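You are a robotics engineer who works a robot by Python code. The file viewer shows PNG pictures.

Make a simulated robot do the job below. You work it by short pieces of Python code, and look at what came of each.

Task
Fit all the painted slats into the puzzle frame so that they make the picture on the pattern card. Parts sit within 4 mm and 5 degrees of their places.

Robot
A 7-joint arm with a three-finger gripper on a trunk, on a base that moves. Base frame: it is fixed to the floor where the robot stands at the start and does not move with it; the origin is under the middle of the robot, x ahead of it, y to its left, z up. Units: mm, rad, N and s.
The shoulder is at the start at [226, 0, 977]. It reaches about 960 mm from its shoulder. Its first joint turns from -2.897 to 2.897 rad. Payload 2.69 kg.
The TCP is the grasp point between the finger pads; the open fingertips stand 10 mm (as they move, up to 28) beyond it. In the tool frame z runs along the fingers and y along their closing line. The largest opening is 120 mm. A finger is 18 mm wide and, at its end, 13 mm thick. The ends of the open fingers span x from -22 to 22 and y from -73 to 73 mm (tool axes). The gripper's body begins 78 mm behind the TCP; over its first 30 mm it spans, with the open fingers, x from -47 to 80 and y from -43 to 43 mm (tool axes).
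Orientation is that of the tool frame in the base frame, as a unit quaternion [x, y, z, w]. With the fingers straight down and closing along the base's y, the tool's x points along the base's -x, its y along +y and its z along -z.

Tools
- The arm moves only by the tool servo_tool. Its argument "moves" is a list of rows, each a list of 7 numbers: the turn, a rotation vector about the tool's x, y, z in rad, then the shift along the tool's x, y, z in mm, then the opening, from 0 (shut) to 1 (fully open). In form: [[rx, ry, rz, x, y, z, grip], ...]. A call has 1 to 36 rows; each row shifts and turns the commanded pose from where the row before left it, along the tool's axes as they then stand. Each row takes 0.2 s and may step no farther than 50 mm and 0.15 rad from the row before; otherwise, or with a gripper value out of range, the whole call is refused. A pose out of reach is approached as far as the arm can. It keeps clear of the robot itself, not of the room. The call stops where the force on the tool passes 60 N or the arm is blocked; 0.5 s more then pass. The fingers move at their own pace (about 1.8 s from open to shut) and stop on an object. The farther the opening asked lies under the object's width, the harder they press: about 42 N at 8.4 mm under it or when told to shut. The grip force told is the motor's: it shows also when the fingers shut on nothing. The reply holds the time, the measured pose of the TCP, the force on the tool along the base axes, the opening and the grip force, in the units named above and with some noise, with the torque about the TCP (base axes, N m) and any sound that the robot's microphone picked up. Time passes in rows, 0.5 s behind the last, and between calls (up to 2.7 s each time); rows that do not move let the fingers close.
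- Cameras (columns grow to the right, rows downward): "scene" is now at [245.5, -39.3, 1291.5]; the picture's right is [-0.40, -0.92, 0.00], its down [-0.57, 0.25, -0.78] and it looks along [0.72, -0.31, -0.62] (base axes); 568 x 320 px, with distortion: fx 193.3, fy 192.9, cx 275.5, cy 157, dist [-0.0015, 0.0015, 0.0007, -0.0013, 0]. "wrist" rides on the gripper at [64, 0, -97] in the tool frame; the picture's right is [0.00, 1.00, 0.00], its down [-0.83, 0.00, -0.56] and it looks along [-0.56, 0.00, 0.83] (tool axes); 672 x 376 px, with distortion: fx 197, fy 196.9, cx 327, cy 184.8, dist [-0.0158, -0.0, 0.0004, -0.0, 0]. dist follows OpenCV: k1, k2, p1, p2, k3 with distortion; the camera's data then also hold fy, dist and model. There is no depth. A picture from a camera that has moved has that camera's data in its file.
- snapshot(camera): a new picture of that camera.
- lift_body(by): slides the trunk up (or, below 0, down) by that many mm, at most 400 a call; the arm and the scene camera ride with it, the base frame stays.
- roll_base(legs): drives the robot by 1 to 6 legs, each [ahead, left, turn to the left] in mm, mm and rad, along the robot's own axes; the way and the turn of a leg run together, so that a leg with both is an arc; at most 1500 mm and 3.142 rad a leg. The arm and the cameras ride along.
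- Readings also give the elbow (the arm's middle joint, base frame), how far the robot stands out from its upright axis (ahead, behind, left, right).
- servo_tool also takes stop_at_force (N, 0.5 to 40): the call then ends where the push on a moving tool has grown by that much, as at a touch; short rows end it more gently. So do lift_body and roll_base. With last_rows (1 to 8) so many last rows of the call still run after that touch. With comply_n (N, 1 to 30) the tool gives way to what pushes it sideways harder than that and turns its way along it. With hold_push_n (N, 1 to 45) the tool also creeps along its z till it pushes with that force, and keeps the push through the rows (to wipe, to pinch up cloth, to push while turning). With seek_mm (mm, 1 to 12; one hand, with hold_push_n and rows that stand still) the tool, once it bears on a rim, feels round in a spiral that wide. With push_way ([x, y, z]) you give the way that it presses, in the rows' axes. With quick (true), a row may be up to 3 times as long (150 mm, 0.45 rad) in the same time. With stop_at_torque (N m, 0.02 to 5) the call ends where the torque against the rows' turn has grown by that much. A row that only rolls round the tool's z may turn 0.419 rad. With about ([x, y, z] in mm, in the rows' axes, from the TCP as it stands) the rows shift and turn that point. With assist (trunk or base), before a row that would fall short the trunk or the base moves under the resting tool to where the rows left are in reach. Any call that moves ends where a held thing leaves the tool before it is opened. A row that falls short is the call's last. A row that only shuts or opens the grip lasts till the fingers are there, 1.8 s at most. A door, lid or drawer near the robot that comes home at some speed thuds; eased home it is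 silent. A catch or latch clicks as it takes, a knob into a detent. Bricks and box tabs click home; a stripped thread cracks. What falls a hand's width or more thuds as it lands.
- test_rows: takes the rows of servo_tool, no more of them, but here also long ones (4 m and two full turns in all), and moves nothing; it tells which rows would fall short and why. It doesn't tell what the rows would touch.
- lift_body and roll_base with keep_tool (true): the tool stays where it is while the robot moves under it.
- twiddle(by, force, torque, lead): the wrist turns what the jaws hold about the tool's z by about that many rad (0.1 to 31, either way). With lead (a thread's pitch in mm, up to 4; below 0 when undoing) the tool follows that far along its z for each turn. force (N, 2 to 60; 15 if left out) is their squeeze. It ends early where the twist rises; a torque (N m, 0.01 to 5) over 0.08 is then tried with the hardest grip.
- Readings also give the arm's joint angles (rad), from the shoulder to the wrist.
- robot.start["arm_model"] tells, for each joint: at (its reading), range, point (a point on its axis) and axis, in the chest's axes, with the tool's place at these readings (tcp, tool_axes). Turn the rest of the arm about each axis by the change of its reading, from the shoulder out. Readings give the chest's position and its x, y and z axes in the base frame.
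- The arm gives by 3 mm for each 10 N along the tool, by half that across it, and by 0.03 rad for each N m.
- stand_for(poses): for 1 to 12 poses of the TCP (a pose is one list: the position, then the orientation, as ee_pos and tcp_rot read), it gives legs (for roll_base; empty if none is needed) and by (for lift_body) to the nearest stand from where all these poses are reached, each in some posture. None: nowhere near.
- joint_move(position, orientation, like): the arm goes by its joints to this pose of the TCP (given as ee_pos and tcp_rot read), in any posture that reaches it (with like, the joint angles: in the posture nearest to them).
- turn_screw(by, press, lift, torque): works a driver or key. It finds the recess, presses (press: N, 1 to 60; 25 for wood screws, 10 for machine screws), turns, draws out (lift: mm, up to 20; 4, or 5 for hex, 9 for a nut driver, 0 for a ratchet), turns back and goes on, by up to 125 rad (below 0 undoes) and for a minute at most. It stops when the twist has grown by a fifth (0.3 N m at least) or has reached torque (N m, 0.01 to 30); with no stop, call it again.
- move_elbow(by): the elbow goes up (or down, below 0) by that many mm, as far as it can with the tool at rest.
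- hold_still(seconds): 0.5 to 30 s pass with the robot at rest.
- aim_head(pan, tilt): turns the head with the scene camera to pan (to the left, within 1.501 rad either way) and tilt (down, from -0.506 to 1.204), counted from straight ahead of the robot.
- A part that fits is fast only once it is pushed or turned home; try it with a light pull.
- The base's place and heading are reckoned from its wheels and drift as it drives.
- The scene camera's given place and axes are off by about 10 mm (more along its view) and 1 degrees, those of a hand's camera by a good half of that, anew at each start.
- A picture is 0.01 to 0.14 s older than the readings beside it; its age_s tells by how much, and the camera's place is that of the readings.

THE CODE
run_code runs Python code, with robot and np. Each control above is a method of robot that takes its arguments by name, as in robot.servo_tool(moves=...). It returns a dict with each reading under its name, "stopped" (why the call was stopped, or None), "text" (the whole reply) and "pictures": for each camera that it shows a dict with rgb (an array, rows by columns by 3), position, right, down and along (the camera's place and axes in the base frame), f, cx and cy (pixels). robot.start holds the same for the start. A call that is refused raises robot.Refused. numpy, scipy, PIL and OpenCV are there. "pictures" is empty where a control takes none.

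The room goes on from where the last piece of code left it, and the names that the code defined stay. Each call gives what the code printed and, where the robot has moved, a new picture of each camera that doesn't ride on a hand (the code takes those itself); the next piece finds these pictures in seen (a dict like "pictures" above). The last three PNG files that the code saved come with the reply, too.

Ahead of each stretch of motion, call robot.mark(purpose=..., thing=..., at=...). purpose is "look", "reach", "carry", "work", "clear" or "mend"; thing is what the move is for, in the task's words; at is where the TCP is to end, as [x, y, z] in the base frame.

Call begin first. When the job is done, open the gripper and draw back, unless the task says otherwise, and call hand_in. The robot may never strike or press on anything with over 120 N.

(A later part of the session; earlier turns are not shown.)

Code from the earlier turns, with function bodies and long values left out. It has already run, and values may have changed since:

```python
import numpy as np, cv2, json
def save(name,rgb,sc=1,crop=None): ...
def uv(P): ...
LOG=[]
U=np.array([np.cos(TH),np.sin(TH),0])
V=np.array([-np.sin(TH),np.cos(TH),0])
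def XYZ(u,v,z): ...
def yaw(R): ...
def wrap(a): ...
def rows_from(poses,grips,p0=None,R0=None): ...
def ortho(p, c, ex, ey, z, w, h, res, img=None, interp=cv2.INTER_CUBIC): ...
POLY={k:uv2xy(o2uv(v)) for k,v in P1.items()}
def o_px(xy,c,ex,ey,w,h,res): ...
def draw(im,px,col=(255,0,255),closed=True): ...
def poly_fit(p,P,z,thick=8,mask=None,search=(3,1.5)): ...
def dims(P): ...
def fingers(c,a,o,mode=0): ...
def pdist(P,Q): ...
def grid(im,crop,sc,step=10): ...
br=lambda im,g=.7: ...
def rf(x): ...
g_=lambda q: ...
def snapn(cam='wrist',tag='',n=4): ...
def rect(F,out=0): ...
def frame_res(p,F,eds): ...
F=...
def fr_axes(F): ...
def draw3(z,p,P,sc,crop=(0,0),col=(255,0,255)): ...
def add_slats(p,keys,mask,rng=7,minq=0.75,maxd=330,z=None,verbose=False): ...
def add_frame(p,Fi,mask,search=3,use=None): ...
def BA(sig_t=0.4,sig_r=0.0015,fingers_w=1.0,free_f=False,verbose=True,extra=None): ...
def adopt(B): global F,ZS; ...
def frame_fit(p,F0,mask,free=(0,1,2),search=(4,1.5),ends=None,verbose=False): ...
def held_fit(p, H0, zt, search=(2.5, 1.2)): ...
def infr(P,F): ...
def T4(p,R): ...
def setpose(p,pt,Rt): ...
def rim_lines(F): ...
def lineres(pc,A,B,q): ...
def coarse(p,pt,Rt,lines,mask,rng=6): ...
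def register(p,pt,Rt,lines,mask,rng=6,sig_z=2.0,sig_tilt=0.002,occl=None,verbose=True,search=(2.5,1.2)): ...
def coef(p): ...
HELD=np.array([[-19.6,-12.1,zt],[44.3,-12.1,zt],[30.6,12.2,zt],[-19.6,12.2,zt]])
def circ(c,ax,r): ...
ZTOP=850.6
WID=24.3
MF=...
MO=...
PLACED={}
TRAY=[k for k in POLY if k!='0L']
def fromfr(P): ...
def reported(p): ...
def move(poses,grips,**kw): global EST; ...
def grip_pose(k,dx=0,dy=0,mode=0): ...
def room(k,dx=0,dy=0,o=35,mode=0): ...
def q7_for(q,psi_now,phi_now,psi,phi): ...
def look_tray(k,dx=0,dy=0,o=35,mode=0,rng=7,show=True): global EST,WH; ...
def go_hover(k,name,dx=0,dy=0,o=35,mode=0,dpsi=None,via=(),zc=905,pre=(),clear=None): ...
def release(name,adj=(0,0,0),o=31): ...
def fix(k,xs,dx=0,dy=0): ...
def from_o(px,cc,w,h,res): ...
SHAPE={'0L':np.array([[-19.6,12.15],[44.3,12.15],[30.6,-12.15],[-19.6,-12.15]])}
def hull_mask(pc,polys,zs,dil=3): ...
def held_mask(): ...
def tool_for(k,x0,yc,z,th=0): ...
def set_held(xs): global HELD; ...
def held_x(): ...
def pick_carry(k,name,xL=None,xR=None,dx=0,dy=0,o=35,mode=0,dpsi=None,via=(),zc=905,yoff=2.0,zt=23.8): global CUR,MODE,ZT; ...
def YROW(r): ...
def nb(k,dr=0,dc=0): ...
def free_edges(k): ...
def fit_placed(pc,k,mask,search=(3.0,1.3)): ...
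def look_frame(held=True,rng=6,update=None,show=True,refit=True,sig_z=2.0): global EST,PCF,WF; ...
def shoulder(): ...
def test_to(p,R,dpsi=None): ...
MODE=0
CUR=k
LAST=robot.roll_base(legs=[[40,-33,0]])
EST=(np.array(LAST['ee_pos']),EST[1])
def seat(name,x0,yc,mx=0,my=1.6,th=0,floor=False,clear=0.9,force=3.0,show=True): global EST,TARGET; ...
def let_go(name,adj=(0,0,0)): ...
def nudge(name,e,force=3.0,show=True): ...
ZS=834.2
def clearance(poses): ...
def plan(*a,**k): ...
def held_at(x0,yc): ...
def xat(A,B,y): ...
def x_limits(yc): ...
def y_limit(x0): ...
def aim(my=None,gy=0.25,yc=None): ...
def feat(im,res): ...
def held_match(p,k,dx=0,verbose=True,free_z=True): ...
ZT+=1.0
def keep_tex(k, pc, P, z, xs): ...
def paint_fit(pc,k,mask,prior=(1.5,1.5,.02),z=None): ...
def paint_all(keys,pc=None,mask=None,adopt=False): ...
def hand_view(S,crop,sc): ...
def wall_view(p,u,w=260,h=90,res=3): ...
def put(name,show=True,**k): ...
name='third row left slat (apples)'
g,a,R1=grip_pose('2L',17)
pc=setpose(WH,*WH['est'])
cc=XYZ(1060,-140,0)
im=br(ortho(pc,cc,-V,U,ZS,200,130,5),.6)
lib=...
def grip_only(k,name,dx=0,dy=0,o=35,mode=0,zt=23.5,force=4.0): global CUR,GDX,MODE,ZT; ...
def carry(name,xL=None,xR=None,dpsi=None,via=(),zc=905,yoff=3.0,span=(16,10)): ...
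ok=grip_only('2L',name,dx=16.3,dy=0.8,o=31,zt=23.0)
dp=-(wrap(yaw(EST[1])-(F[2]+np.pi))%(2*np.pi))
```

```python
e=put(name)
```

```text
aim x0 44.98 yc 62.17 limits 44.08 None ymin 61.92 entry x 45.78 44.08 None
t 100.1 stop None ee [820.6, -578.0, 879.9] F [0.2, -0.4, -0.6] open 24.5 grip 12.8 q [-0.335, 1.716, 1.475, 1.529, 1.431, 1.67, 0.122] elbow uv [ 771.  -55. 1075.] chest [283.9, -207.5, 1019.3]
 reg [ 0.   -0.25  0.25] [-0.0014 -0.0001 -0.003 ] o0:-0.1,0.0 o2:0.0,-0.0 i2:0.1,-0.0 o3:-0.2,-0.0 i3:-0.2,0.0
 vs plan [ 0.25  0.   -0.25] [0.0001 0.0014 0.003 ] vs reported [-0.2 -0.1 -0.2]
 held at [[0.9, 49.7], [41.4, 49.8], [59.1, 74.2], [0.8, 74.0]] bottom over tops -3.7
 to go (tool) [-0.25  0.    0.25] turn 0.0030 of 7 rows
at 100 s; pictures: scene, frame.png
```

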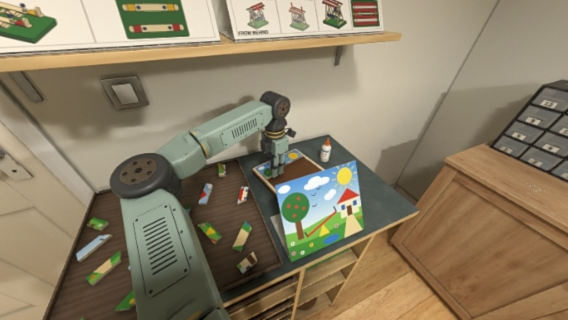

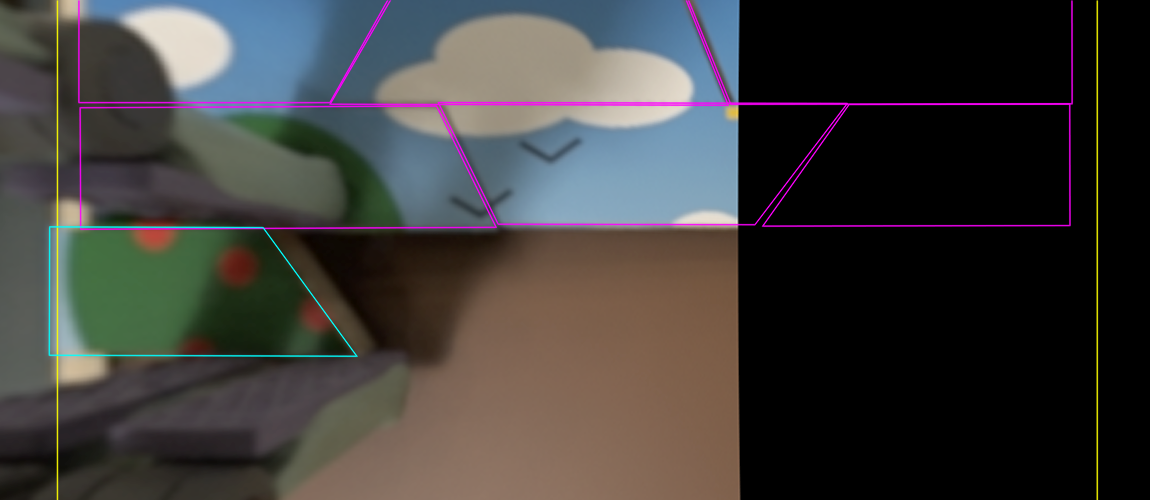

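```python
def drop(name,adj=(0,0,0),show=True):
    adj=np.array(adj,float)
    let_go(name,adj if np.linalg.norm(adj)>.45 else (0,0,0));P0=PLACED[CUR].copy()
    look_frame(held=False,rng=2,update=[CUR],show=show);o=paint_fit(PCF,CUR,MO|MF)
    d=np.abs(PLACED[CUR]-P0).max()
    if o is not None:
        d2=o[0]-P0;print('  paint: moved',d2.mean(0).round(2),'turn %.1f'%np.degrees(o[1][2]/40),'sd',o[2].round(2))
        if o[2][0]<.3 and not(nb(CUR,0,1) and nb(CUR,0,1) not in PLACED): PLACED[CUR][:,0]+=(o[0]-PLACED[CUR])[:,0].mean()
        d=max(d,np.abs(d2.mean(0)).max())
    return d<1.8
MINC=15
if drop(name,(0,0,.5)):
    name='third row middle slat (tree edge and bird)';print(room('2M'));go_hover('2M',name)
```

```text
t 100.8 stop None ee [820.6, -578.0, 879.7] F [0.6, 0.1, 1.0] open 31.2 grip 0.1 q [-0.335, 1.716, 1.475, 1.529, 1.431, 1.67, 0.113] elbow uv [ 771.  -55. 1075.] chest [283.9, -207.5, 1019.3]
 reg [-0.02 -0.    0.28] [0.     0.0001 0.0088] o0:-0.0,0.0 o2:0.0,0.0 i2:0.0,0.0
 vs plan [ 0.    0.02 -0.28] [-0.0001 -0.     -0.0088] vs reported [-0.   0.1 -0.2]
   2L d [ 0.47  0.23 -0.  ] [1, 2] [[1.4, 50.0], [41.8, 50.0], [59.6, 74.3], [1.4, 74.3]]
  paint: moved [0.04 0.03] turn 0.4 sd [0.04 0.07 0.14]
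[(28.4, '2R'), (40.3, '4L')]
 path 17 {'card': 87, 'wall': 133, 'shelf': 58}
t 104.6 stop None ee [845.6, -253.3, 875.5] F [-0.2, 0.2, -0.2] open 35.3 grip 0.1 q [-1.145, 1.665, 1.4, 1.911, 1.429, 1.702, 2.639] elbow uv [ 603.  173. 1060.] chest [285.4, -207.4, 1019.7]
2M arrive err [-1.9 -2.   1.2] [ 0.007 -0.003  0.001] moved [-2.3 -2.3] score 8.4 x [-42.   34.4  26.5 -24. ] w 24.3 24.5 [1.4, 1.2, 1.5, 0.5]
 room [(28.8, '2R'), (36.1, '5M')]
at 105 s; pictures: scene, frame.png, hover.png
```

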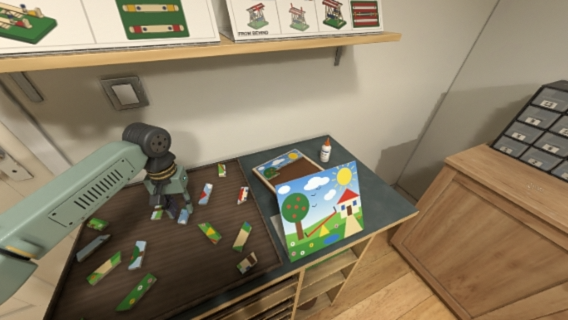

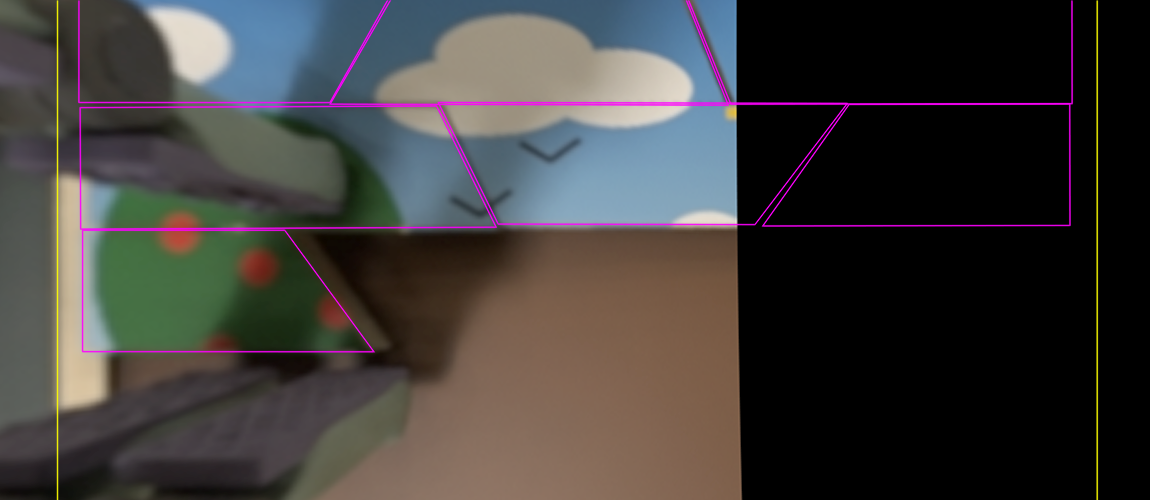

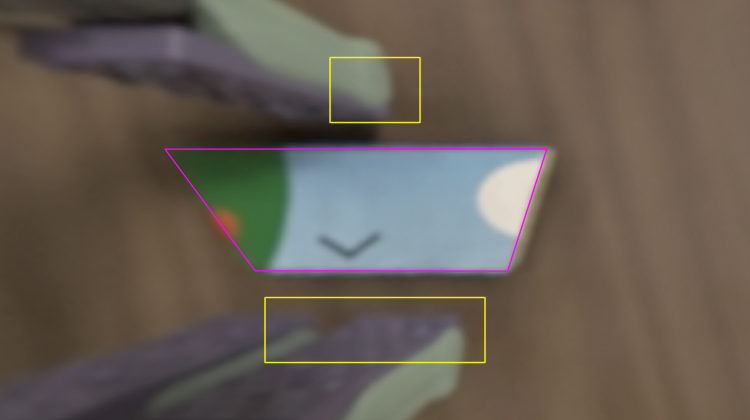

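```python
pick_carry('2M',name,xL=42.3+2.6+2,yoff=3,zt=23.6);aim()
```

```text
path 17 {'card': 86, 'wall': 125, 'shelf': 57}
t 106.0 stop None ee [846.0, -252.9, 857.3] F [0.7, 0.4, 0.1] open 24.7 grip 12.9 q [-1.147, 1.641, 1.428, 1.918, 1.454, 1.681, 2.646] elbow uv [ 605.  177. 1046.] chest [285.4, -207.4, 1019.6]
t 110.0 stop None ee [819.9, -621.0, 890.3] F [0.4, 0.5, -0.1] open 24.7 grip 12.6 q [-0.215, 1.876, 1.656, 1.398, 1.257, 1.541, 0.164] elbow uv [ 769.  -96. 1124.] chest [285.4, -207.4, 1019.7]
 reg [-0.48 -0.   -0.57] [-0.0005  0.0001 -0.0035] o0:-0.0,0.0 o2:0.0,0.1 i2:0.2,-0.0
 vs plan [-0.82 -0.66  0.77] [0.0003 0.001  0.0049] vs reported [-1.6 -0.8 -0.6]
 held: near end -0.04 (q 0.4) far end 0.82 (q 0.3) sides [-12.6 -11.8  12.1  12.1]
 paint match [0.27 0.04 0.01] sd [0.28 0.08 0.41]
   1R d [-0.    0.58  0.  ] [2] [[154.7, 25.3], [198.8, 25.4], [198.8, 49.7], [137.3, 49.6]]
   2L d [ 0.    0.18 -0.  ] [2] [[1.4, 50.2], [41.8, 50.2], [59.6, 74.5], [1.4, 74.5]]
 held at [[46.4, 51.8], [122.8, 52.2], [114.8, 76.5], [64.3, 76.2]] bottom over tops 5.2
 aim x0 83.63 yc 61.98 limits 83.18 None ymin 61.73 entry x 86.25 84.5 None
at 110 s; pictures: scene, frame.png
```

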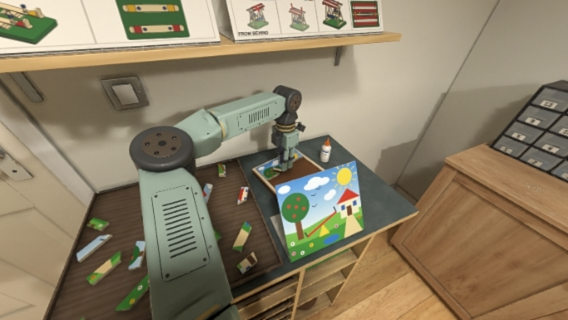

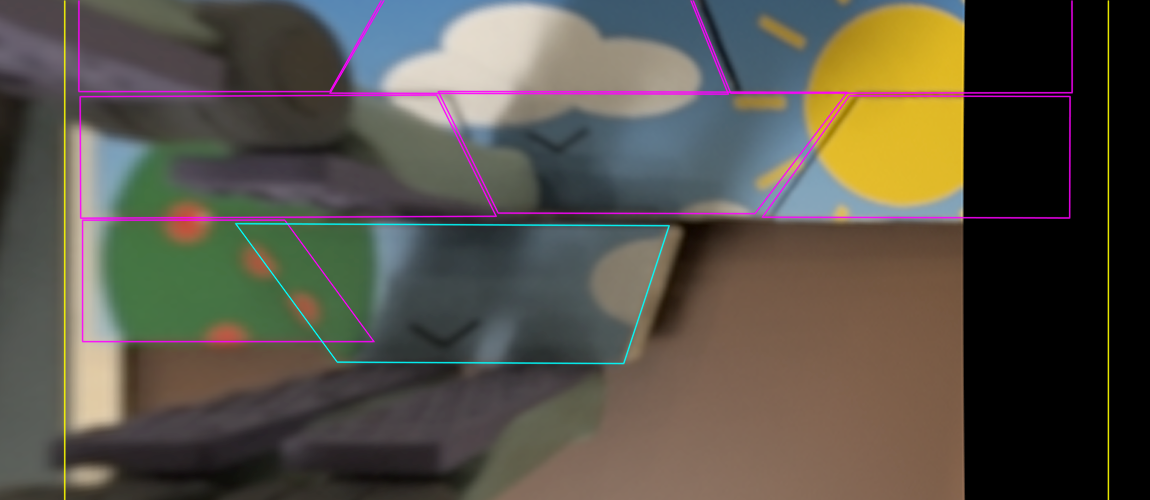

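```python
lib=open('lib5.py').read()
i0=lib.index("    pc=setpose(p,pt,Rt);m1=");i1=lib.index("    print(' vs plan'")
lib=lib[:i0]+'''    pc=setpose(p,pt,Rt);polys=[fromfr(P) for P in PLACED.values()];m1=m0|hull_mask(pc,polys,[ZTOP,ZTOP-6],3)
    pt,Rt,ed=register(p,pt,Rt,rim_lines(F),m1,rng=rng,sig_z=sig_z);pc=setpose(p,pt,Rt)
    xrim=sum(e[3]**2 for e in ed if e[4][1] in '13');cam=infr([pc['position']],F)[0];fits={}
    near=sorted((np.hypot(*((PLACED[j].mean(0)-cam+[25,0])*[1,1.2])),j) for j in PLACED if held or j!=CUR)
    for d_,j in near[:8]:
        if d_>135: break
        o=paint_fit(pc,j,m0,prior=(3,1.5,.02))
        if o is not None and o[2][0]<.4: fits[j]=(o[1][0],np.hypot(o[2][0],.15+.002*d_))
    if fits:
        v=np.array(list(fits.values()));w_=1/v[:,1]**2;o_=np.argsort(v[:,0]);med=v[o_,0][np.searchsorted(np.cumsum(w_[o_]),w_.sum()/2)];w_=w_/(1+((v[:,0]-med)/.6)**2);mx=(v[:,0]*w_).sum()/w_.sum()
        sh=mx if xrim<.25 else mx*w_.sum()/(w_.sum()+xrim*60);pt=pt-np.r_[fr_axes(F)[1],0]*sh
        print('  paint x',{j:round(float(f[0]-sh),1) for j,f in fits.items()},'shift %.2f rim weight %.2f'%(sh,xrim))
        for j,f in fits.items():
            if f[1]<.4 and abs(f[0]-sh)<2.5: PLACED[j][:,0]+=(f[0]-sh)*.7
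    elif xrim<.25: print('  NO X REFERENCE')
    EST=(pt,Rt);p['est']=EST;p['ed']=ed;PCF=pc=setpose(p,pt,Rt)
'''+lib[i1:]
lib=lib.replace("show=True,refit=True,sig_z=2.0):","show=True,refit=True,sig_z=2.0,again=False):").replace("WF=p=snapn('wrist','frame',5);coef(p)","WF=p=WF if again else snapn('wrist','frame',5);coef(p)")
open('lib5.py','w').write(lib);exec(lib)
look_frame(rng=2,again=True,refit=False);aim()
```

```text
reg [ 0.03  0.   -0.01] [-0.0002  0.0002 -0.0001] o0:-0.0,0.0 o2:0.0,0.2 i2:0.2,-0.0
  paint x {'1M': 0.1, '1R': -0.1, '0R': 0.6, '0M': -0.4, '2L': -0.5} shift 1.75 rim weight 0.00
 vs plan [-1.75 -0.02  0.01] [-0.0002  0.0002  0.0001] vs reported [-1.6  0.9 -0.6]
   1R d [-0.    0.03  0.  ] [2] [[154.6, 25.3], [198.8, 25.5], [198.7, 49.8], [137.2, 49.6]]
   2L d [-0.   -0.03 -0.  ] [2] [[1.0, 50.1], [41.4, 50.1], [59.3, 74.4], [1.0, 74.4]]
 held at [[44.7, 51.8], [121.0, 52.2], [113.0, 76.4], [62.6, 76.2]] bottom over tops 5.2
 aim x0 83.28 yc 61.98 limits 82.83 None ymin 61.73 entry x 85.90 84.15 None
at 110 s; pictures: frame.png
```

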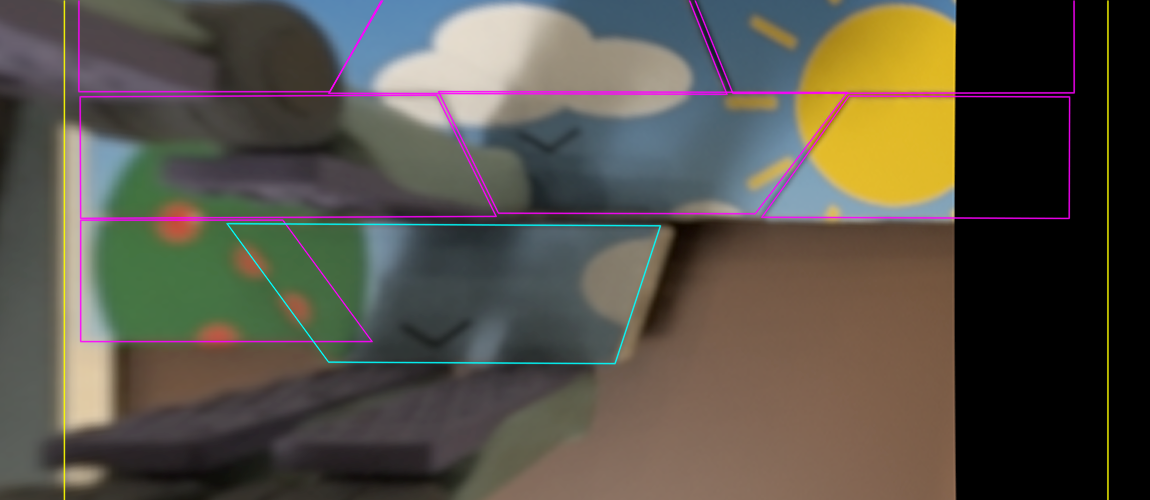

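```python
def finish(name,tol=1.6,**k):
    e=put(name,show=True,**k)
    if LAST['stopped'] and e[2]>1.5: print('STOPPED HIGH');return False
    if np.abs(e[:2]).max()>tol or e[2]>1.5:
        e=nudge(name,e*[1,1,e[2]>0])
        if np.abs(e[:2]).max()>tol or e[2]>1.5: print('NOT THERE');return False
    adj=np.r_[np.where(np.abs(e[:2])>.45,e[:2]*.85,0),e[2] if e[2]>.6 else 0]
    return drop(name,adj)
if finish(name):
    name='third row right slat (roof top)';print(room('2R'));go_hover('2R',name)
```

```text
aim x0 83.28 yc 61.98 limits 82.83 None ymin 61.73 entry x 85.90 84.15 None
t 111.8 stop None ee [821.3, -618.1, 879.8] F [0.4, -0.1, -0.1] open 24.7 grip 12.8 q [-0.225, 1.864, 1.665, 1.412, 1.267, 1.527, 0.166] elbow uv [ 768.  -95. 1119.] chest [285.4, -207.4, 1019.7]
 reg [0.43 0.   0.31] [-0.001   0.0002 -0.005 ] o0:-0.0,0.0 o2:0.0,0.1 i2:0.1,-0.0
  paint x {'1M': -0.1, '1R': 0.1, '0M': -0.0, '0R': 0.2, '2L': -0.2} shift 1.07 rim weight 0.00
 vs plan [-1.07 -0.43 -0.31] [-0.0002  0.001   0.005 ] vs reported [-0.5  1.9  0.2]
 held at [[40.3, 49.0], [116.6, 49.4], [108.7, 73.6], [58.2, 73.4]] bottom over tops -4.6
 to go (tool) [1.07 0.43 0.31] turn 0.0050 of 7 rows
t 112.9 stop None ee [823.5, -619.3, 880.7] F [-0.3, -0.2, -0.3] open 31.1 grip 0.0 q [-0.22, 1.862, 1.665, 1.405, 1.267, 1.529, 0.166] elbow uv [ 771.  -94. 1118.] chest [285.4, -207.4, 1019.6]
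 reg [-0.07 -0.    0.17] [-0.      0.0002  0.0004] o0:-0.0,0.0 o2:0.0,0.1 i2:0.2,0.0
  paint x {'1M': -0.0, '1R': 0.4, '0M': -0.2, '0R': 0.1, '2L': -0.2} shift -0.84 rim weight 0.00
 vs plan [ 0.84  0.07 -0.17] [-0.0002  0.     -0.0004] vs reported [-1.5  1.3  0.5]
   2M d [ 1.48  0.28 -0.01] [1] [[42.6, 49.6], [118.9, 49.4], [111.1, 73.7], [60.7, 73.8]]
  paint: moved [1.28 0.5 ] turn -0.3 sd [0.07 0.09 0.17]
[(105.2, 'back'), (112.5, 'right')]
 path 18 {'card': 110, 'wall': 120, 'shelf': 58}
t 116.8 stop None ee [888.0, -336.3, 873.8] F [-1.0, -0.6, 0.0] open 35.4 grip 0.0 q [-0.89, 1.691, 1.447, 1.712, 1.433, 1.676, 2.698] elbow uv [ 678.  117. 1068.] chest [285.4, -207.4, 1019.7]
2R arrive err [-2.8 -1.4 -1.1] [0.001 0.001 0.005] moved [-0.6 -2.5] score 9.8 x [-37.4  43.1  43.1 -45. ] w 24.2 24.2 [1.4, 1.6, 1.6, 2.0]
 room [(105.2, 'back'), (110.0, 'right')]
at 117 s; pictures: scene, frame.png, hover.png
```

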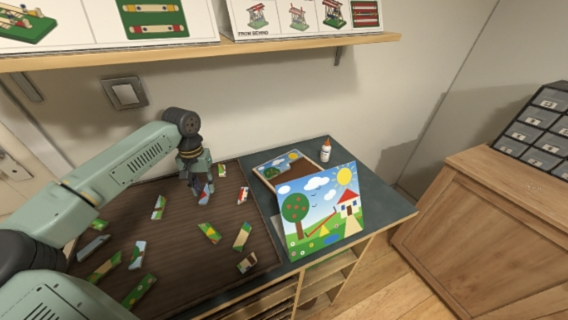

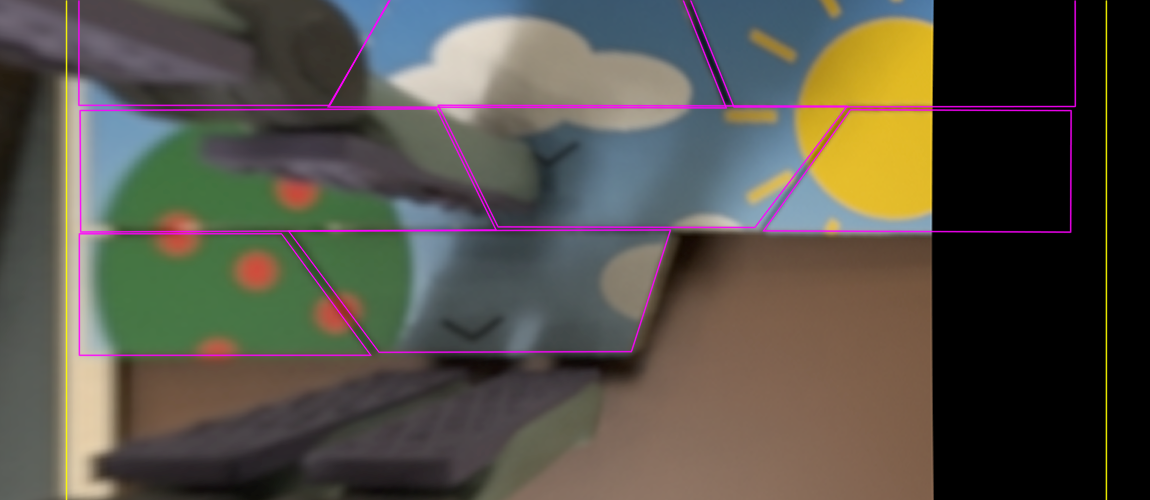

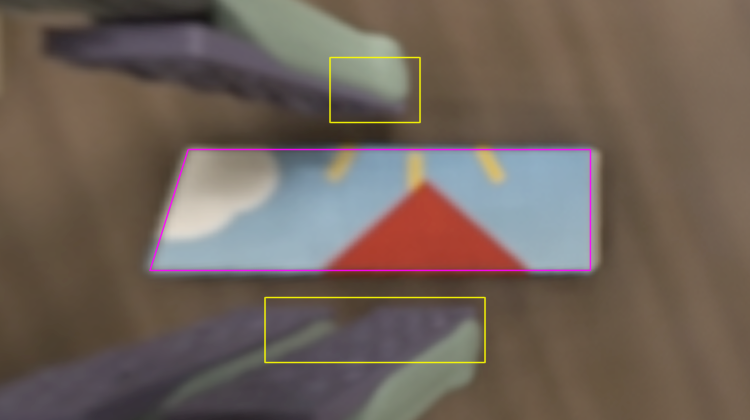

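```python
lib=open('lib9.py').read()
lib=lib[:lib.index('def put')].replace("    if my is None: my=4.0 if both else 1.8\n","""    if my is None:
        my=1.8
        if both:
            for my in np.arange(3,14.1,.5):
                l_,h_=x_limits(yc+my)
                if h_-l_>=3.8: break
""");open('lib9.py','w').write(lib);exec(lib)
lib=open('lib6.py').read().replace("m=int(np.ceil(np.linalg.norm(pt-pb)/1.3))\n    poses+=[(pb+(pt-pb)*t,R) for t in np.linspace(0,1,m+1)[1:]]","Ls=np.linalg.norm(pt-pb);left=[x for x in (12.5,9,6,3.7,2.2,1.0,0) if x<Ls-.5]\n    poses+=[(pt+(pb-pt)*x/Ls,R) for x in left]");open('lib6.py','w').write(lib);exec(lib)
pick_carry('2R',name,xR=F[4]+.5,yoff=10,zt=23.6);aim()
```

```text
path 18 {'card': 110, 'wall': 116, 'shelf': 57}
t 118.4 stop None ee [890.5, -338.8, 859.8] F [-0.2, -0.8, 0.1] open 24.9 grip 12.9 q [-0.883, 1.674, 1.47, 1.707, 1.456, 1.658, 2.709] elbow uv [ 680.  117. 1056.] chest [285.4, -207.4, 1019.7]
t 122.5 stop None ee [814.3, -691.3, 891.8] F [-0.7, 0.2, 0.6] open 24.9 grip 12.5 q [0.0, 1.84, 1.677, 1.155, 1.279, 1.587, 0.185] elbow uv [ 772. -170. 1114.] chest [285.3, -207.4, 1019.7]
 reg [ 0.11  2.23 -0.27] [-0.0022  0.0003 -0.0022] o0:0.1,0.0 o1:-0.0,0.1 i1:0.2,-0.0 o2:-0.0,0.2 i2:-0.0,0.1 o3:-0.2,-0.2 i3:0.0,-0.0
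  paint x {'1R': -0.1, '0R': -0.3, '2M': -0.3} shift -0.04 rim weight 3.30
 vs plan [-2.09 -1.57 -0.74] [-0.0034  0.0022  0.0004] vs reported [-1.3  2.3 -0.3]
 held: near end 1.37 (q 0.7) far end 1.58 (q 1.7) sides [-12.2 -12.1  12.1  12.1]
 paint match [ 0.83 -0.17  1.04] sd [0.22 0.03 0.45]
   2L d [-0.    0.14  0.  ] [2] [[0.8, 50.2], [41.2, 50.3], [58.9, 74.7], [0.7, 74.5]]
   2M d [0.   0.62 0.  ] [2] [[42.4, 50.2], [118.7, 50.0], [110.9, 74.4], [60.4, 74.4]]
 held at [[118.5, 58.2], [199.0, 58.2], [199.0, 82.5], [110.9, 82.5]] bottom over tops 5.7
 aim x0 155.07 yc 62.20 limits 155.16 155.77 ymin 61.95 entry x 153.85 151.94 155.77
at 122 s; pictures: scene, frame.png
```

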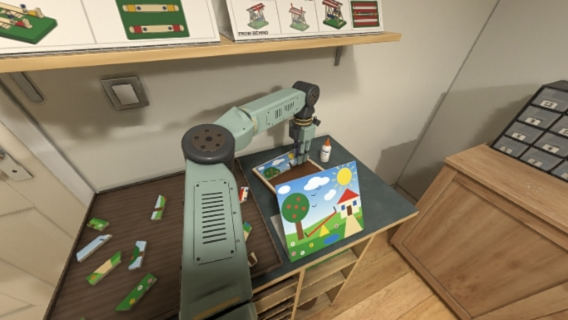

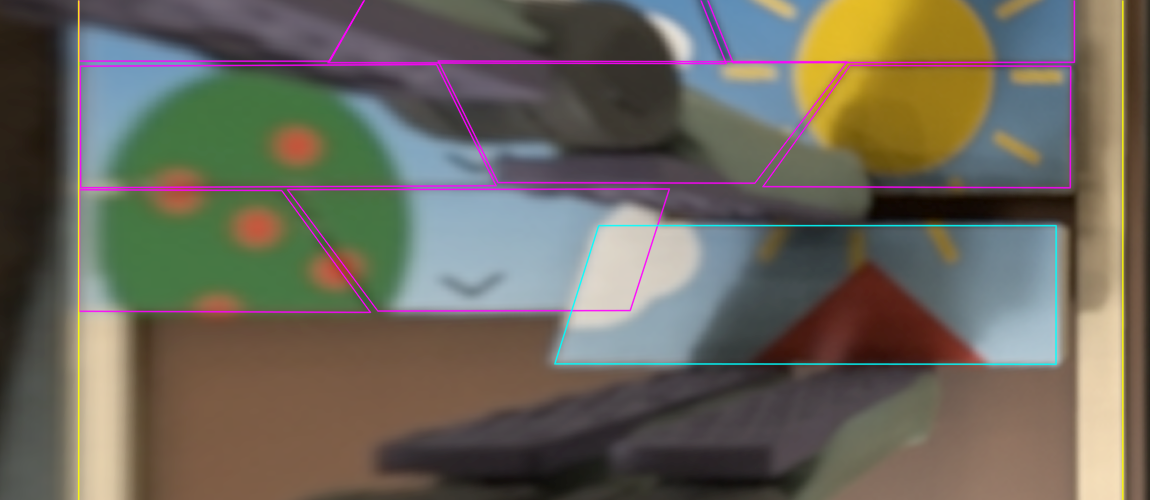

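```python
def finish(name,**k):
    e=put(name,show=True,**k)
    for it in range(3):
        if LAST['stopped'] and e[2]>2: print('STOPPED HIGH');return False
        sg=1 if MODE==0 else -1;H=infr(HELD@EST[1].T+EST[0],F);ex=-sg*e[0];ey=-sg*e[1];c=CUR[1]
        gapL=H[[0,3],0].min();gapR=F[4]-H[[1,2],0].max();hasL=nb(CUR,0,-1) in PLACED;hasR=nb(CUR,0,1) in PLACED
        if c=='L': okx=.35<gapL<(2.2 if hasR else 1.7)
        elif c=='R': okx=.3<gapR<(2.2 if hasL else 1.6)
        else: okx=(-1.5<ex<1.5) if hasL and hasR else (-1.5<ex<.9) if hasL else (-.9<ex<1.5)
        oky=-1.3<ey<.75
        if okx and oky and e[2]<1.4: return drop(name)
        if it==2: break
        e=nudge(name,[0 if okx else .8*e[0],0 if oky else .85*e[1],.8*e[2] if e[2]>.7 else (-.6 if LAST['stopped'] and e[2]<-.5 else 0)])
    print('NOT THERE');return False
if finish(name):
    name='fourth row left slat (tree bottom)';print(room('3L'));go_hover('3L',name,via=[(900,-200,915)])
```

```text
aim x0 155.07 yc 62.20 limits 155.16 155.77 ymin 61.95 entry x 153.85 151.94 155.77
t 125.1 stop None ee [824.2, -689.9, 880.6] F [0.2, 1.1, 1.1] open 24.4 grip 12.7 q [0.007, 1.824, 1.691, 1.133, 1.295, 1.578, 0.204] elbow uv [ 772. -173. 1107.] chest [285.4, -207.4, 1019.6]
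 reg [0.72 0.94 0.57] [ 0.0032  0.0003 -0.0012] o0:0.1,-0.1 o1:0.0,0.0 i1:0.1,-0.0 o2:-0.1,0.3 i2:-0.0,0.1 o3:0.0,0.0 i3:0.0,0.0
  paint x {'1R': 0.0, '0R': 0.1, '2M': -0.4} shift -0.00 rim weight 2.84
 vs plan [-0.94 -0.73 -0.57] [-0.0003 -0.0032  0.0012] vs reported [-1.2  2.2 -0.2]
 held at [[117.5, 49.1], [198.0, 49.2], [198.0, 73.5], [109.9, 73.4]] bottom over tops -5.4
 to go (tool) [0.94 0.73 0.57] turn 0.0012 of 12 rows
t 125.7 stop None ee [824.2, -690.0, 880.3] F [0.0, -0.2, 0.7] open 30.9 grip 0.1 q [0.007, 1.824, 1.691, 1.133, 1.295, 1.578, 0.204] elbow uv [ 770. -177. 1107.] chest [285.4, -207.4, 1019.6]
  !! ['mean force: [-0.16, 0.01, -0.16]']
 reg [ 0.12 -0.06 -0.32] [0.0005 0.0002 0.0003] o0:0.0,-0.0 o1:0.0,0.1 i1:0.2,-0.0 o2:-0.1,0.1 i2:0.0,0.0 o3:-0.1,-0.1 i3:-0.1,-0.1
  paint x {'1R': -0.0, '0R': -0.1, '2M': -0.4} shift -0.02 rim weight 2.95
 vs plan [ 0.08 -0.12  0.32] [-0.0002 -0.0005 -0.0003] vs reported [-1.1  2.2 -0.2]
   2R d [ 0.    0.19 -0.01] [2] [[117.4, 49.5], [197.9, 49.1], [198.0, 73.4], [109.9, 73.9]]
  paint: moved [0.41 0.07] turn -0.1 sd [0.05 0.04 0.11]
[(8.9, '5R'), (34.8, '6L')]
 path 16 {'card': 102, 'wall': 106, 'shelf': 55}
t 129.3 stop None ee [790.6, -123.1, 874.7] F [-0.4, -0.2, 0.2] open 35.1 grip 0.1 q [-1.548, 1.806, 1.454, 2.056, 1.312, 1.555, -0.38] elbow uv [ 467.  210. 1106.] chest [284.8, -206.4, 1017.0]
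3L arrive err [-2.  -2.   0.4] [-0.002 -0.007  0.005] moved [-1.5  1.1] score 7.9 x [-33.7  39.6  31.7 -33.7] w 24.4 24.2 [0.8, 1.9, 1.8, 2.2]
 room [(8.4, '5R'), (33.1, '6L')]
at 129 s; pictures: scene, frame.png, hover.png
```

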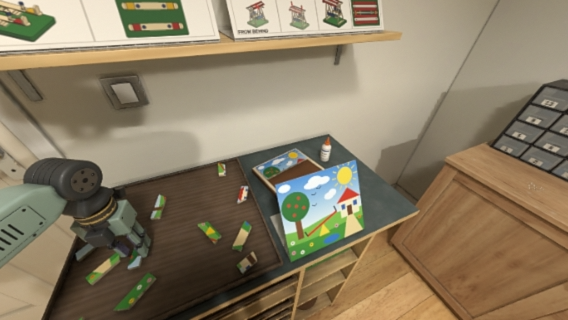

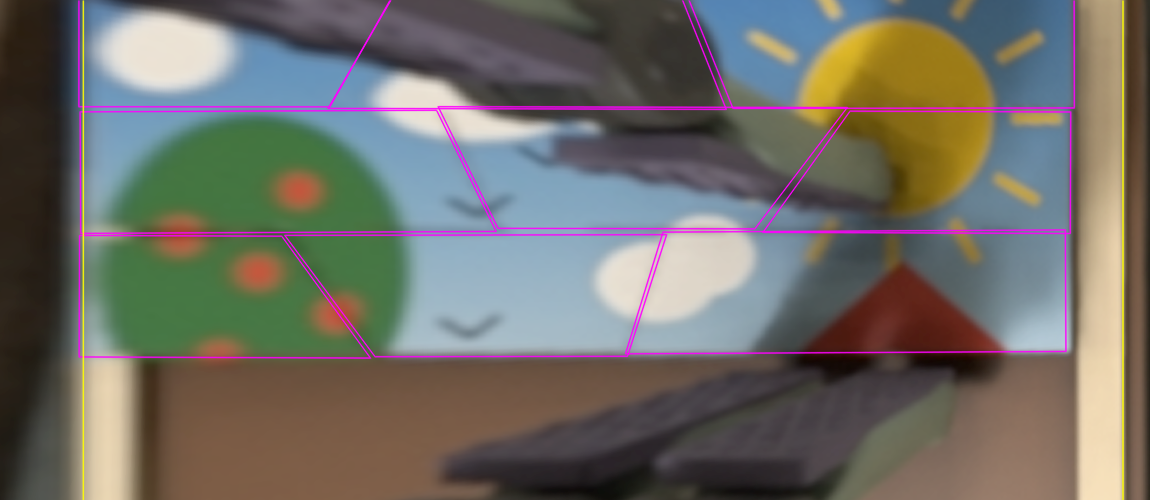

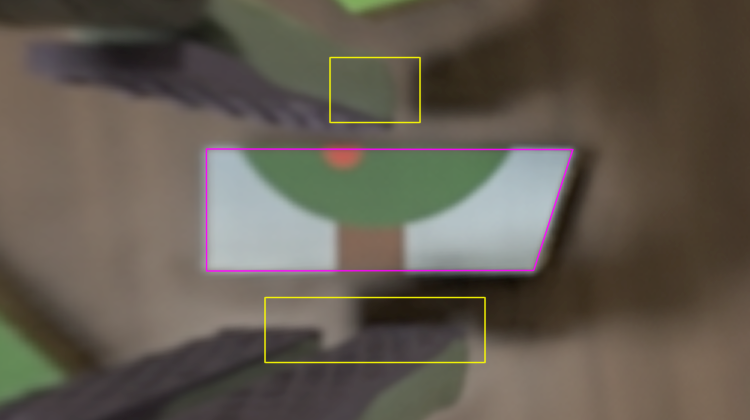

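```python
pick_carry('3L',name,xL=4,yoff=3,zt=23.4,via=[(890,-200,915)]);aim()
```

```text
path 14 {'card': 84, 'wall': 161, 'shelf': 55}
t 130.7 stop None ee [790.5, -120.7, 857.7] F [0.3, 1.0, -0.3] open 25.0 grip 13.1 q [-1.546, 1.789, 1.492, 2.061, 1.344, 1.539, -0.37] elbow uv [ 467.  213. 1097.] chest [284.8, -206.3, 1016.9]
t 134.0 stop None ee [793.1, -572.7, 889.2] F [0.3, 0.4, 1.0] open 25.0 grip 12.0 q [-0.37, 1.827, 1.536, 1.62, 1.311, 1.599, 0.07] elbow uv [ 760.  -43. 1108.] chest [284.7, -206.3, 1017.0]
 reg [-0.09  0.58  0.48] [ 0.0009  0.0004 -0.0034] o0:0.1,-0.0 o2:0.1,0.2 i2:0.1,0.1 o3:-0.0,0.0
  paint x {'2M': 0.1, '1M': 0.3, '1L': 0.1, '0M': -0.3, '0L': -0.0} shift 0.19 rim weight 0.47
 vs plan [-0.59  0.14  0.59] [-0.0012 -0.0051  0.0026] vs reported [-0.   1.   0.5]
 held: near end 0.31 (q 0.5) far end 0.61 (q 1.9) sides [-12.6 -11.8  12.5  12.1]
 paint match [ 1.06  0.18 -0.75] sd [0.29 0.06 0.48]
   2M d [ 0.   -0.59  0.01] [2] [[41.9, 49.4], [118.3, 49.6], [110.4, 73.9], [59.9, 73.7]]
   2R d [ 0.    0.23 -0.  ] [2] [[117.8, 49.9], [198.3, 49.2], [198.5, 73.5], [110.4, 74.2]]
 held at [[4.4, 77.6], [77.7, 77.8], [69.8, 102.0], [4.3, 101.9]] bottom over tops 6.2
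 aim x0 33.54 yc 87.11 limits 32.64 None ymin 86.86 entry x 34.34 32.64 None
at 134 s; pictures: scene, frame.png
```

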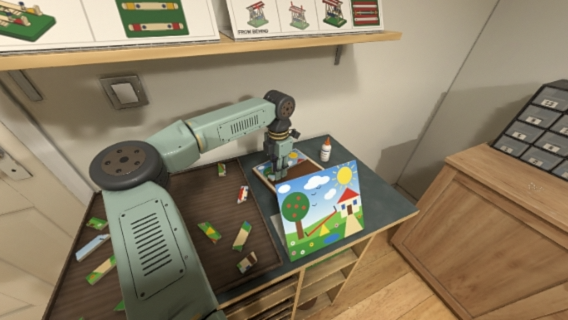

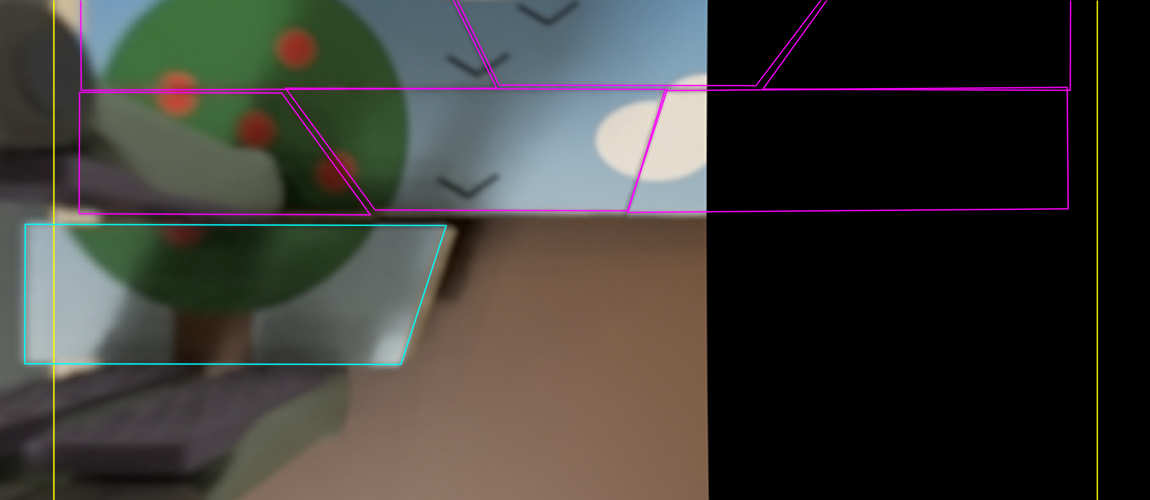

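```python
lib=open('lib10.py').read().replace("(.8 if free_z","(.42 if free_z").replace("x[1]/.5,x[2]/","x[1]/.5,x[2]/");
lib=lib.replace("return np.r_[D.ravel()/.05/6,x[1]/.5,x[2]/(.42 if free_z else .01)]","return np.r_[D.ravel()/.05/6,np.full(25,x[1]/.5/5),np.full(100,x[2]/(.6 if free_z else .01)/10)]");open('lib10.py','w').write(lib);exec(lib)
ZT=23.4;x,sd=held_match(WF,'3L',0);ZT+=x[2];set_held(SHAPE['3L'][:,0]+x[0])
if finish(name):
    name='fourth row right slat (roof and windows)'
    for dx in (0,-3,-6): print(dx,room('3R',dx=dx,o=32))
```

```text
paint match [ 0.76  0.22 -0.27] sd [0.23 0.06 0.39]
 aim x0 33.85 yc 87.11 limits 32.95 None ymin 86.86 entry x 34.65 32.95 None
t 135.8 stop None ee [795.5, -570.9, 879.8] F [0.2, -0.2, 0.0] open 25.0 grip 12.6 q [-0.387, 1.812, 1.545, 1.637, 1.328, 1.574, 0.073] elbow uv [ 760.  -38. 1100.] chest [284.8, -206.3, 1017.0]
 reg [ 0.35 -0.23  0.32] [-0.0047  0.0001 -0.0025] o0:-0.2,0.1 o2:0.1,-0.0 i2:0.2,-0.0 o3:-0.0,0.0
  paint x {'2M': 0.1, '1L': -0.0, '1M': 0.2, '0M': 0.1, '0L': 0.1} shift 0.22 rim weight 0.50
 vs plan [ 0.01 -0.35 -0.32] [-0.0002  0.0047  0.0025] vs reported [-0.1  1.7  0.4]
 held at [[0.8, 74.3], [74.0, 74.5], [66.1, 98.8], [0.7, 98.6]] bottom over tops -4.1
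 to go (tool) [-0.01  0.35  0.32] turn 0.0025 of 7 rows
t 136.4 stop None ee [795.6, -570.9, 879.7] F [-0.2, 0.1, 0.3] open 31.2 grip 0.1 q [-0.387, 1.812, 1.545, 1.637, 1.328, 1.574, 0.073] elbow uv [ 760.  -38. 1100.] chest [284.8, -206.3, 1017.0]
  !! ['mean force: [0.23, -0.2, 0.04]']
 reg [ 0.12 -0.06 -0.12] [-0.0012  0.0002 -0.0002] o0:-0.1,0.0 o2:0.1,0.0 i2:0.1,0.0 o3:-0.0,0.0
  paint x {'2M': 0.0, '1L': 0.0, '1M': 0.1, '0M': 0.0, '0L': 0.1} shift 0.06 rim weight 0.60
 vs plan [-0.   -0.12  0.12] [-0.0002  0.0012  0.0002] vs reported [-0.1  1.8  0.3]
   3L d [ 0.38  0.33 -0.  ] [1, 2] [[1.1, 74.7], [74.4, 74.8], [66.5, 99.1], [1.1, 99.0]]
  paint: moved [0.47 0.39] turn 0.0 sd [0.1  0.05 0.16]
0 [(-9.8, 'right'), (166.2, 'back')]
-3 [(-8.5, 'right'), (169.0, 'back')]
-6 [(-7.3, 'right'), (171.7, 'back')]
at 136 s; pictures: scene, frame.png
```

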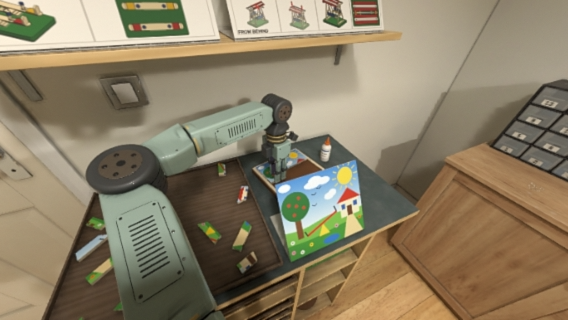

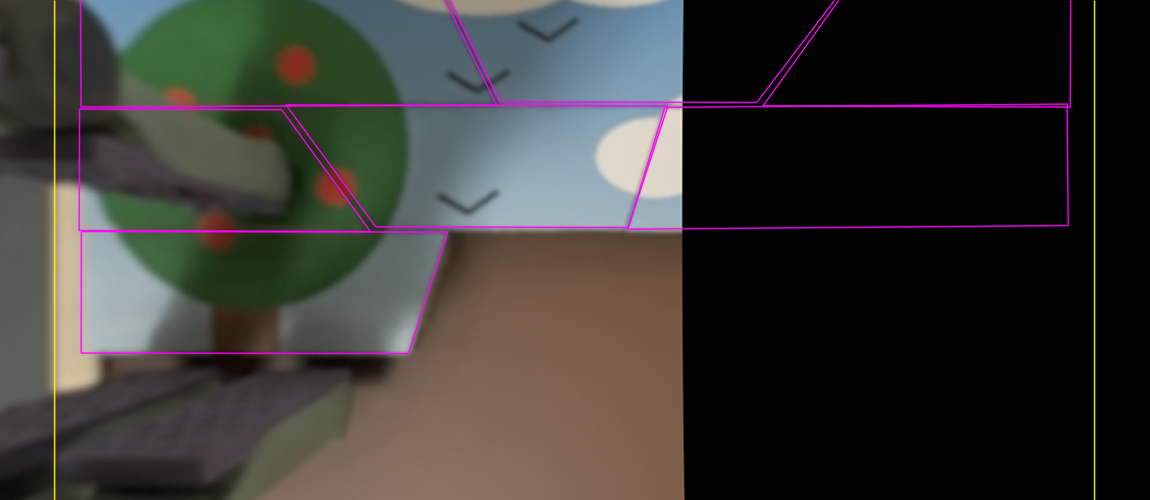

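```python
go_hover('3R',name,dx=-20,o=31)
pc=setpose(WH,*WH['est']);cc=XYZ(890,-245,0);im=br(ortho(pc,cc,-V,U,ZS,110,130,6),.6)
draw(im,o_px(POLY['3R'],cc,-V,U,110,130,6))
for f in fingers(*grip_pose('3R',-20)[:2],31,0): draw(im,o_px(f,cc,-V,U,110,130,6),(255,255,0))
save('o1.png',im);print(uv(pc['position']))
```

```text
path 8 {'card': 71, 'wall': 150, 'shelf': 59}
t 138.5 stop None ee [797.7, -428.9, 874.7] F [-0.1, 0.1, -0.3] open 31.2 grip 0.1 q [-0.778, 1.871, 1.539, 1.923, 1.276, 1.496, -0.705] elbow uv [ 696.   79. 1124.] chest [283.7, -208.1, 1017.9]
3R arrive err [-1.5  0.3 -0.3] [-0.002 -0.     0.004] moved [-2.5  0.3] score 7.5 x [-41.5  28.4  28.3 -23.9] w 24.0 24.2 [1.6, 1.6, 1.4, 1.2]
 room [(-1.4, 'right'), (186.2, 'back')]
[[ 936. -254.  962.]]
at 138 s; pictures: scene, hover.png, o1.png
```

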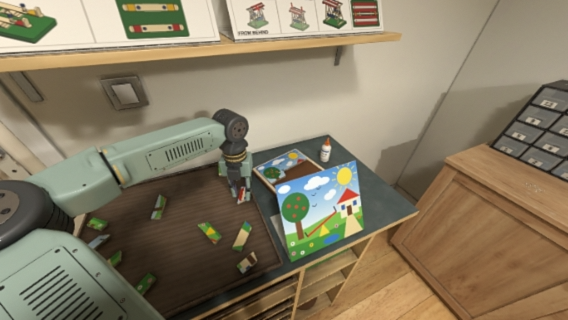

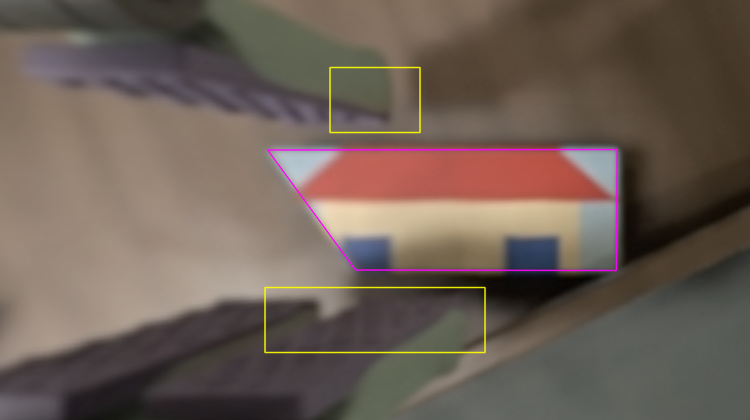

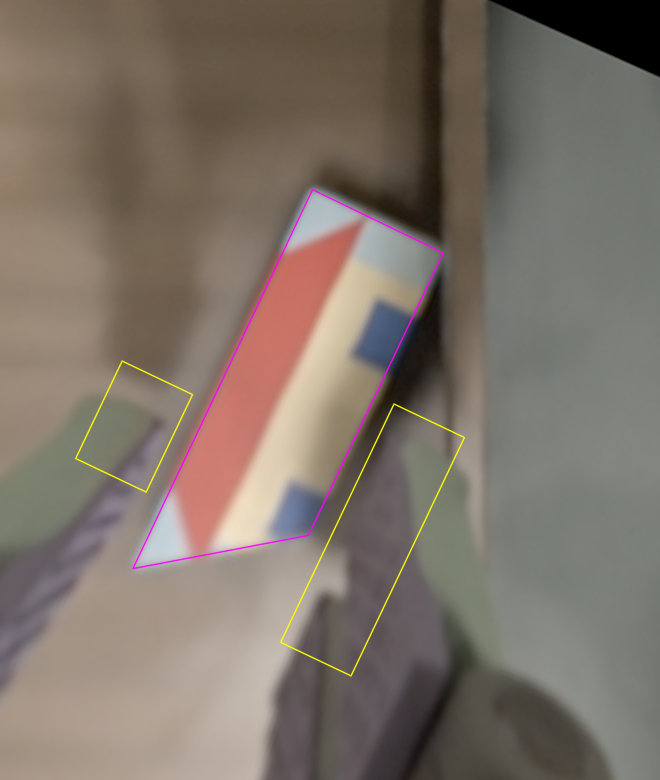

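```python
dx,dy=-27,1.5
g,a,R1=grip_pose('3R',dx,dy);p1=np.r_[g,ZS+23.3];robot.mark(purpose='reach',thing=name,at=p1.tolist())
move([(p1+[0,0,12],R1),(p1+[0,0,8.5],R1)],31)
P_old=POLY['3R'].copy();WH0=WH;p=snapn('wrist','low3R',4);coef(p);pc=setpose(p,*EST);P,E=poly_fit(pc,P_old,ZS,10,None,(2.5,1.2))
d=np.array([np.cos(a),np.sin(a)]);n=np.array([-d[1],d[0]]);sh=(P-P_old).mean(0);print('slat seen shifted along, across',sh@d,sh@n,[round(e['qual'],1) for e in E])
EST=(EST[0]-np.r_[sh,0],EST[1]);print('hand error along, across',(EST[0]-p1)[:2]@d,(EST[0]-p1)[:2]@n)
```

```text
t 139.2 stop None ee [792.8, -424.7, 865.8] F [-0.3, 0.3, -1.3] open 31.2 grip 0.1 q [-0.792, 1.866, 1.548, 1.953, 1.292, 1.484, -0.71] elbow uv [ 690.   83. 1125.] chest [283.7, -208.1, 1017.8]
slat seen shifted along, across 0.004873978050719498 -0.43159331435015 [1.3, 1.0, 1.1, 1.0]
hand error along, across -0.004873978050684069 0.43159331435019666
at 139 s; pictures: scene
```

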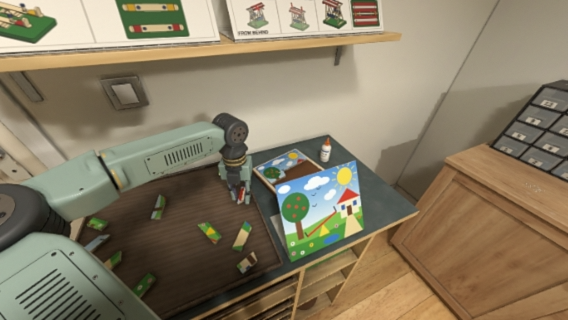

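```python
lib=open('lib12.py').read().replace("for h in (13,9,6,3,0)]","for h in (13,9,6,3,0) if h<EST[0][2]-p1[2]-1]");open('lib12.py','w').write(lib);exec(lib)
ok=grip_only('3R',name,dx=-27,dy=1.85,o=31,zt=23.3);print(ok)
save('w.png',grid(br(LOG[-1]['rgb']),(260,60,420,230),5,20))
```

```text
t 140.3 stop None ee [793.2, -423.7, 858.2] F [-0.8, -1.6, 0.5] open 31.2 grip 0.0 q [-0.791, 1.857, 1.564, 1.957, 1.306, 1.473, -0.714] elbow uv [ 694.   84. 1122.] chest [283.7, -208.1, 1017.8]
t 141.1 stop None ee [793.3, -423.7, 858.0] F [-0.6, 0.3, 0.0] open 24.8 grip 11.5 q [-0.791, 1.857, 1.564, 1.957, 1.306, 1.473, -0.714] elbow uv [ 694.   84. 1122.] chest [283.7, -208.1, 1017.8]
  !! ['mean force: [0.01, -0.2, -0.03]']
 in hand [[-14.7, -11.9], [55.1, -12.5], [55.2, 11.8], [2.8, 11.6]] planned [-14.5  55.3  55.3   3.1]
 paint match [-0.05 -0.29  0.15] sd [0.09 0.03 0.27]
True
at 141 s; pictures: scene, w.png
```

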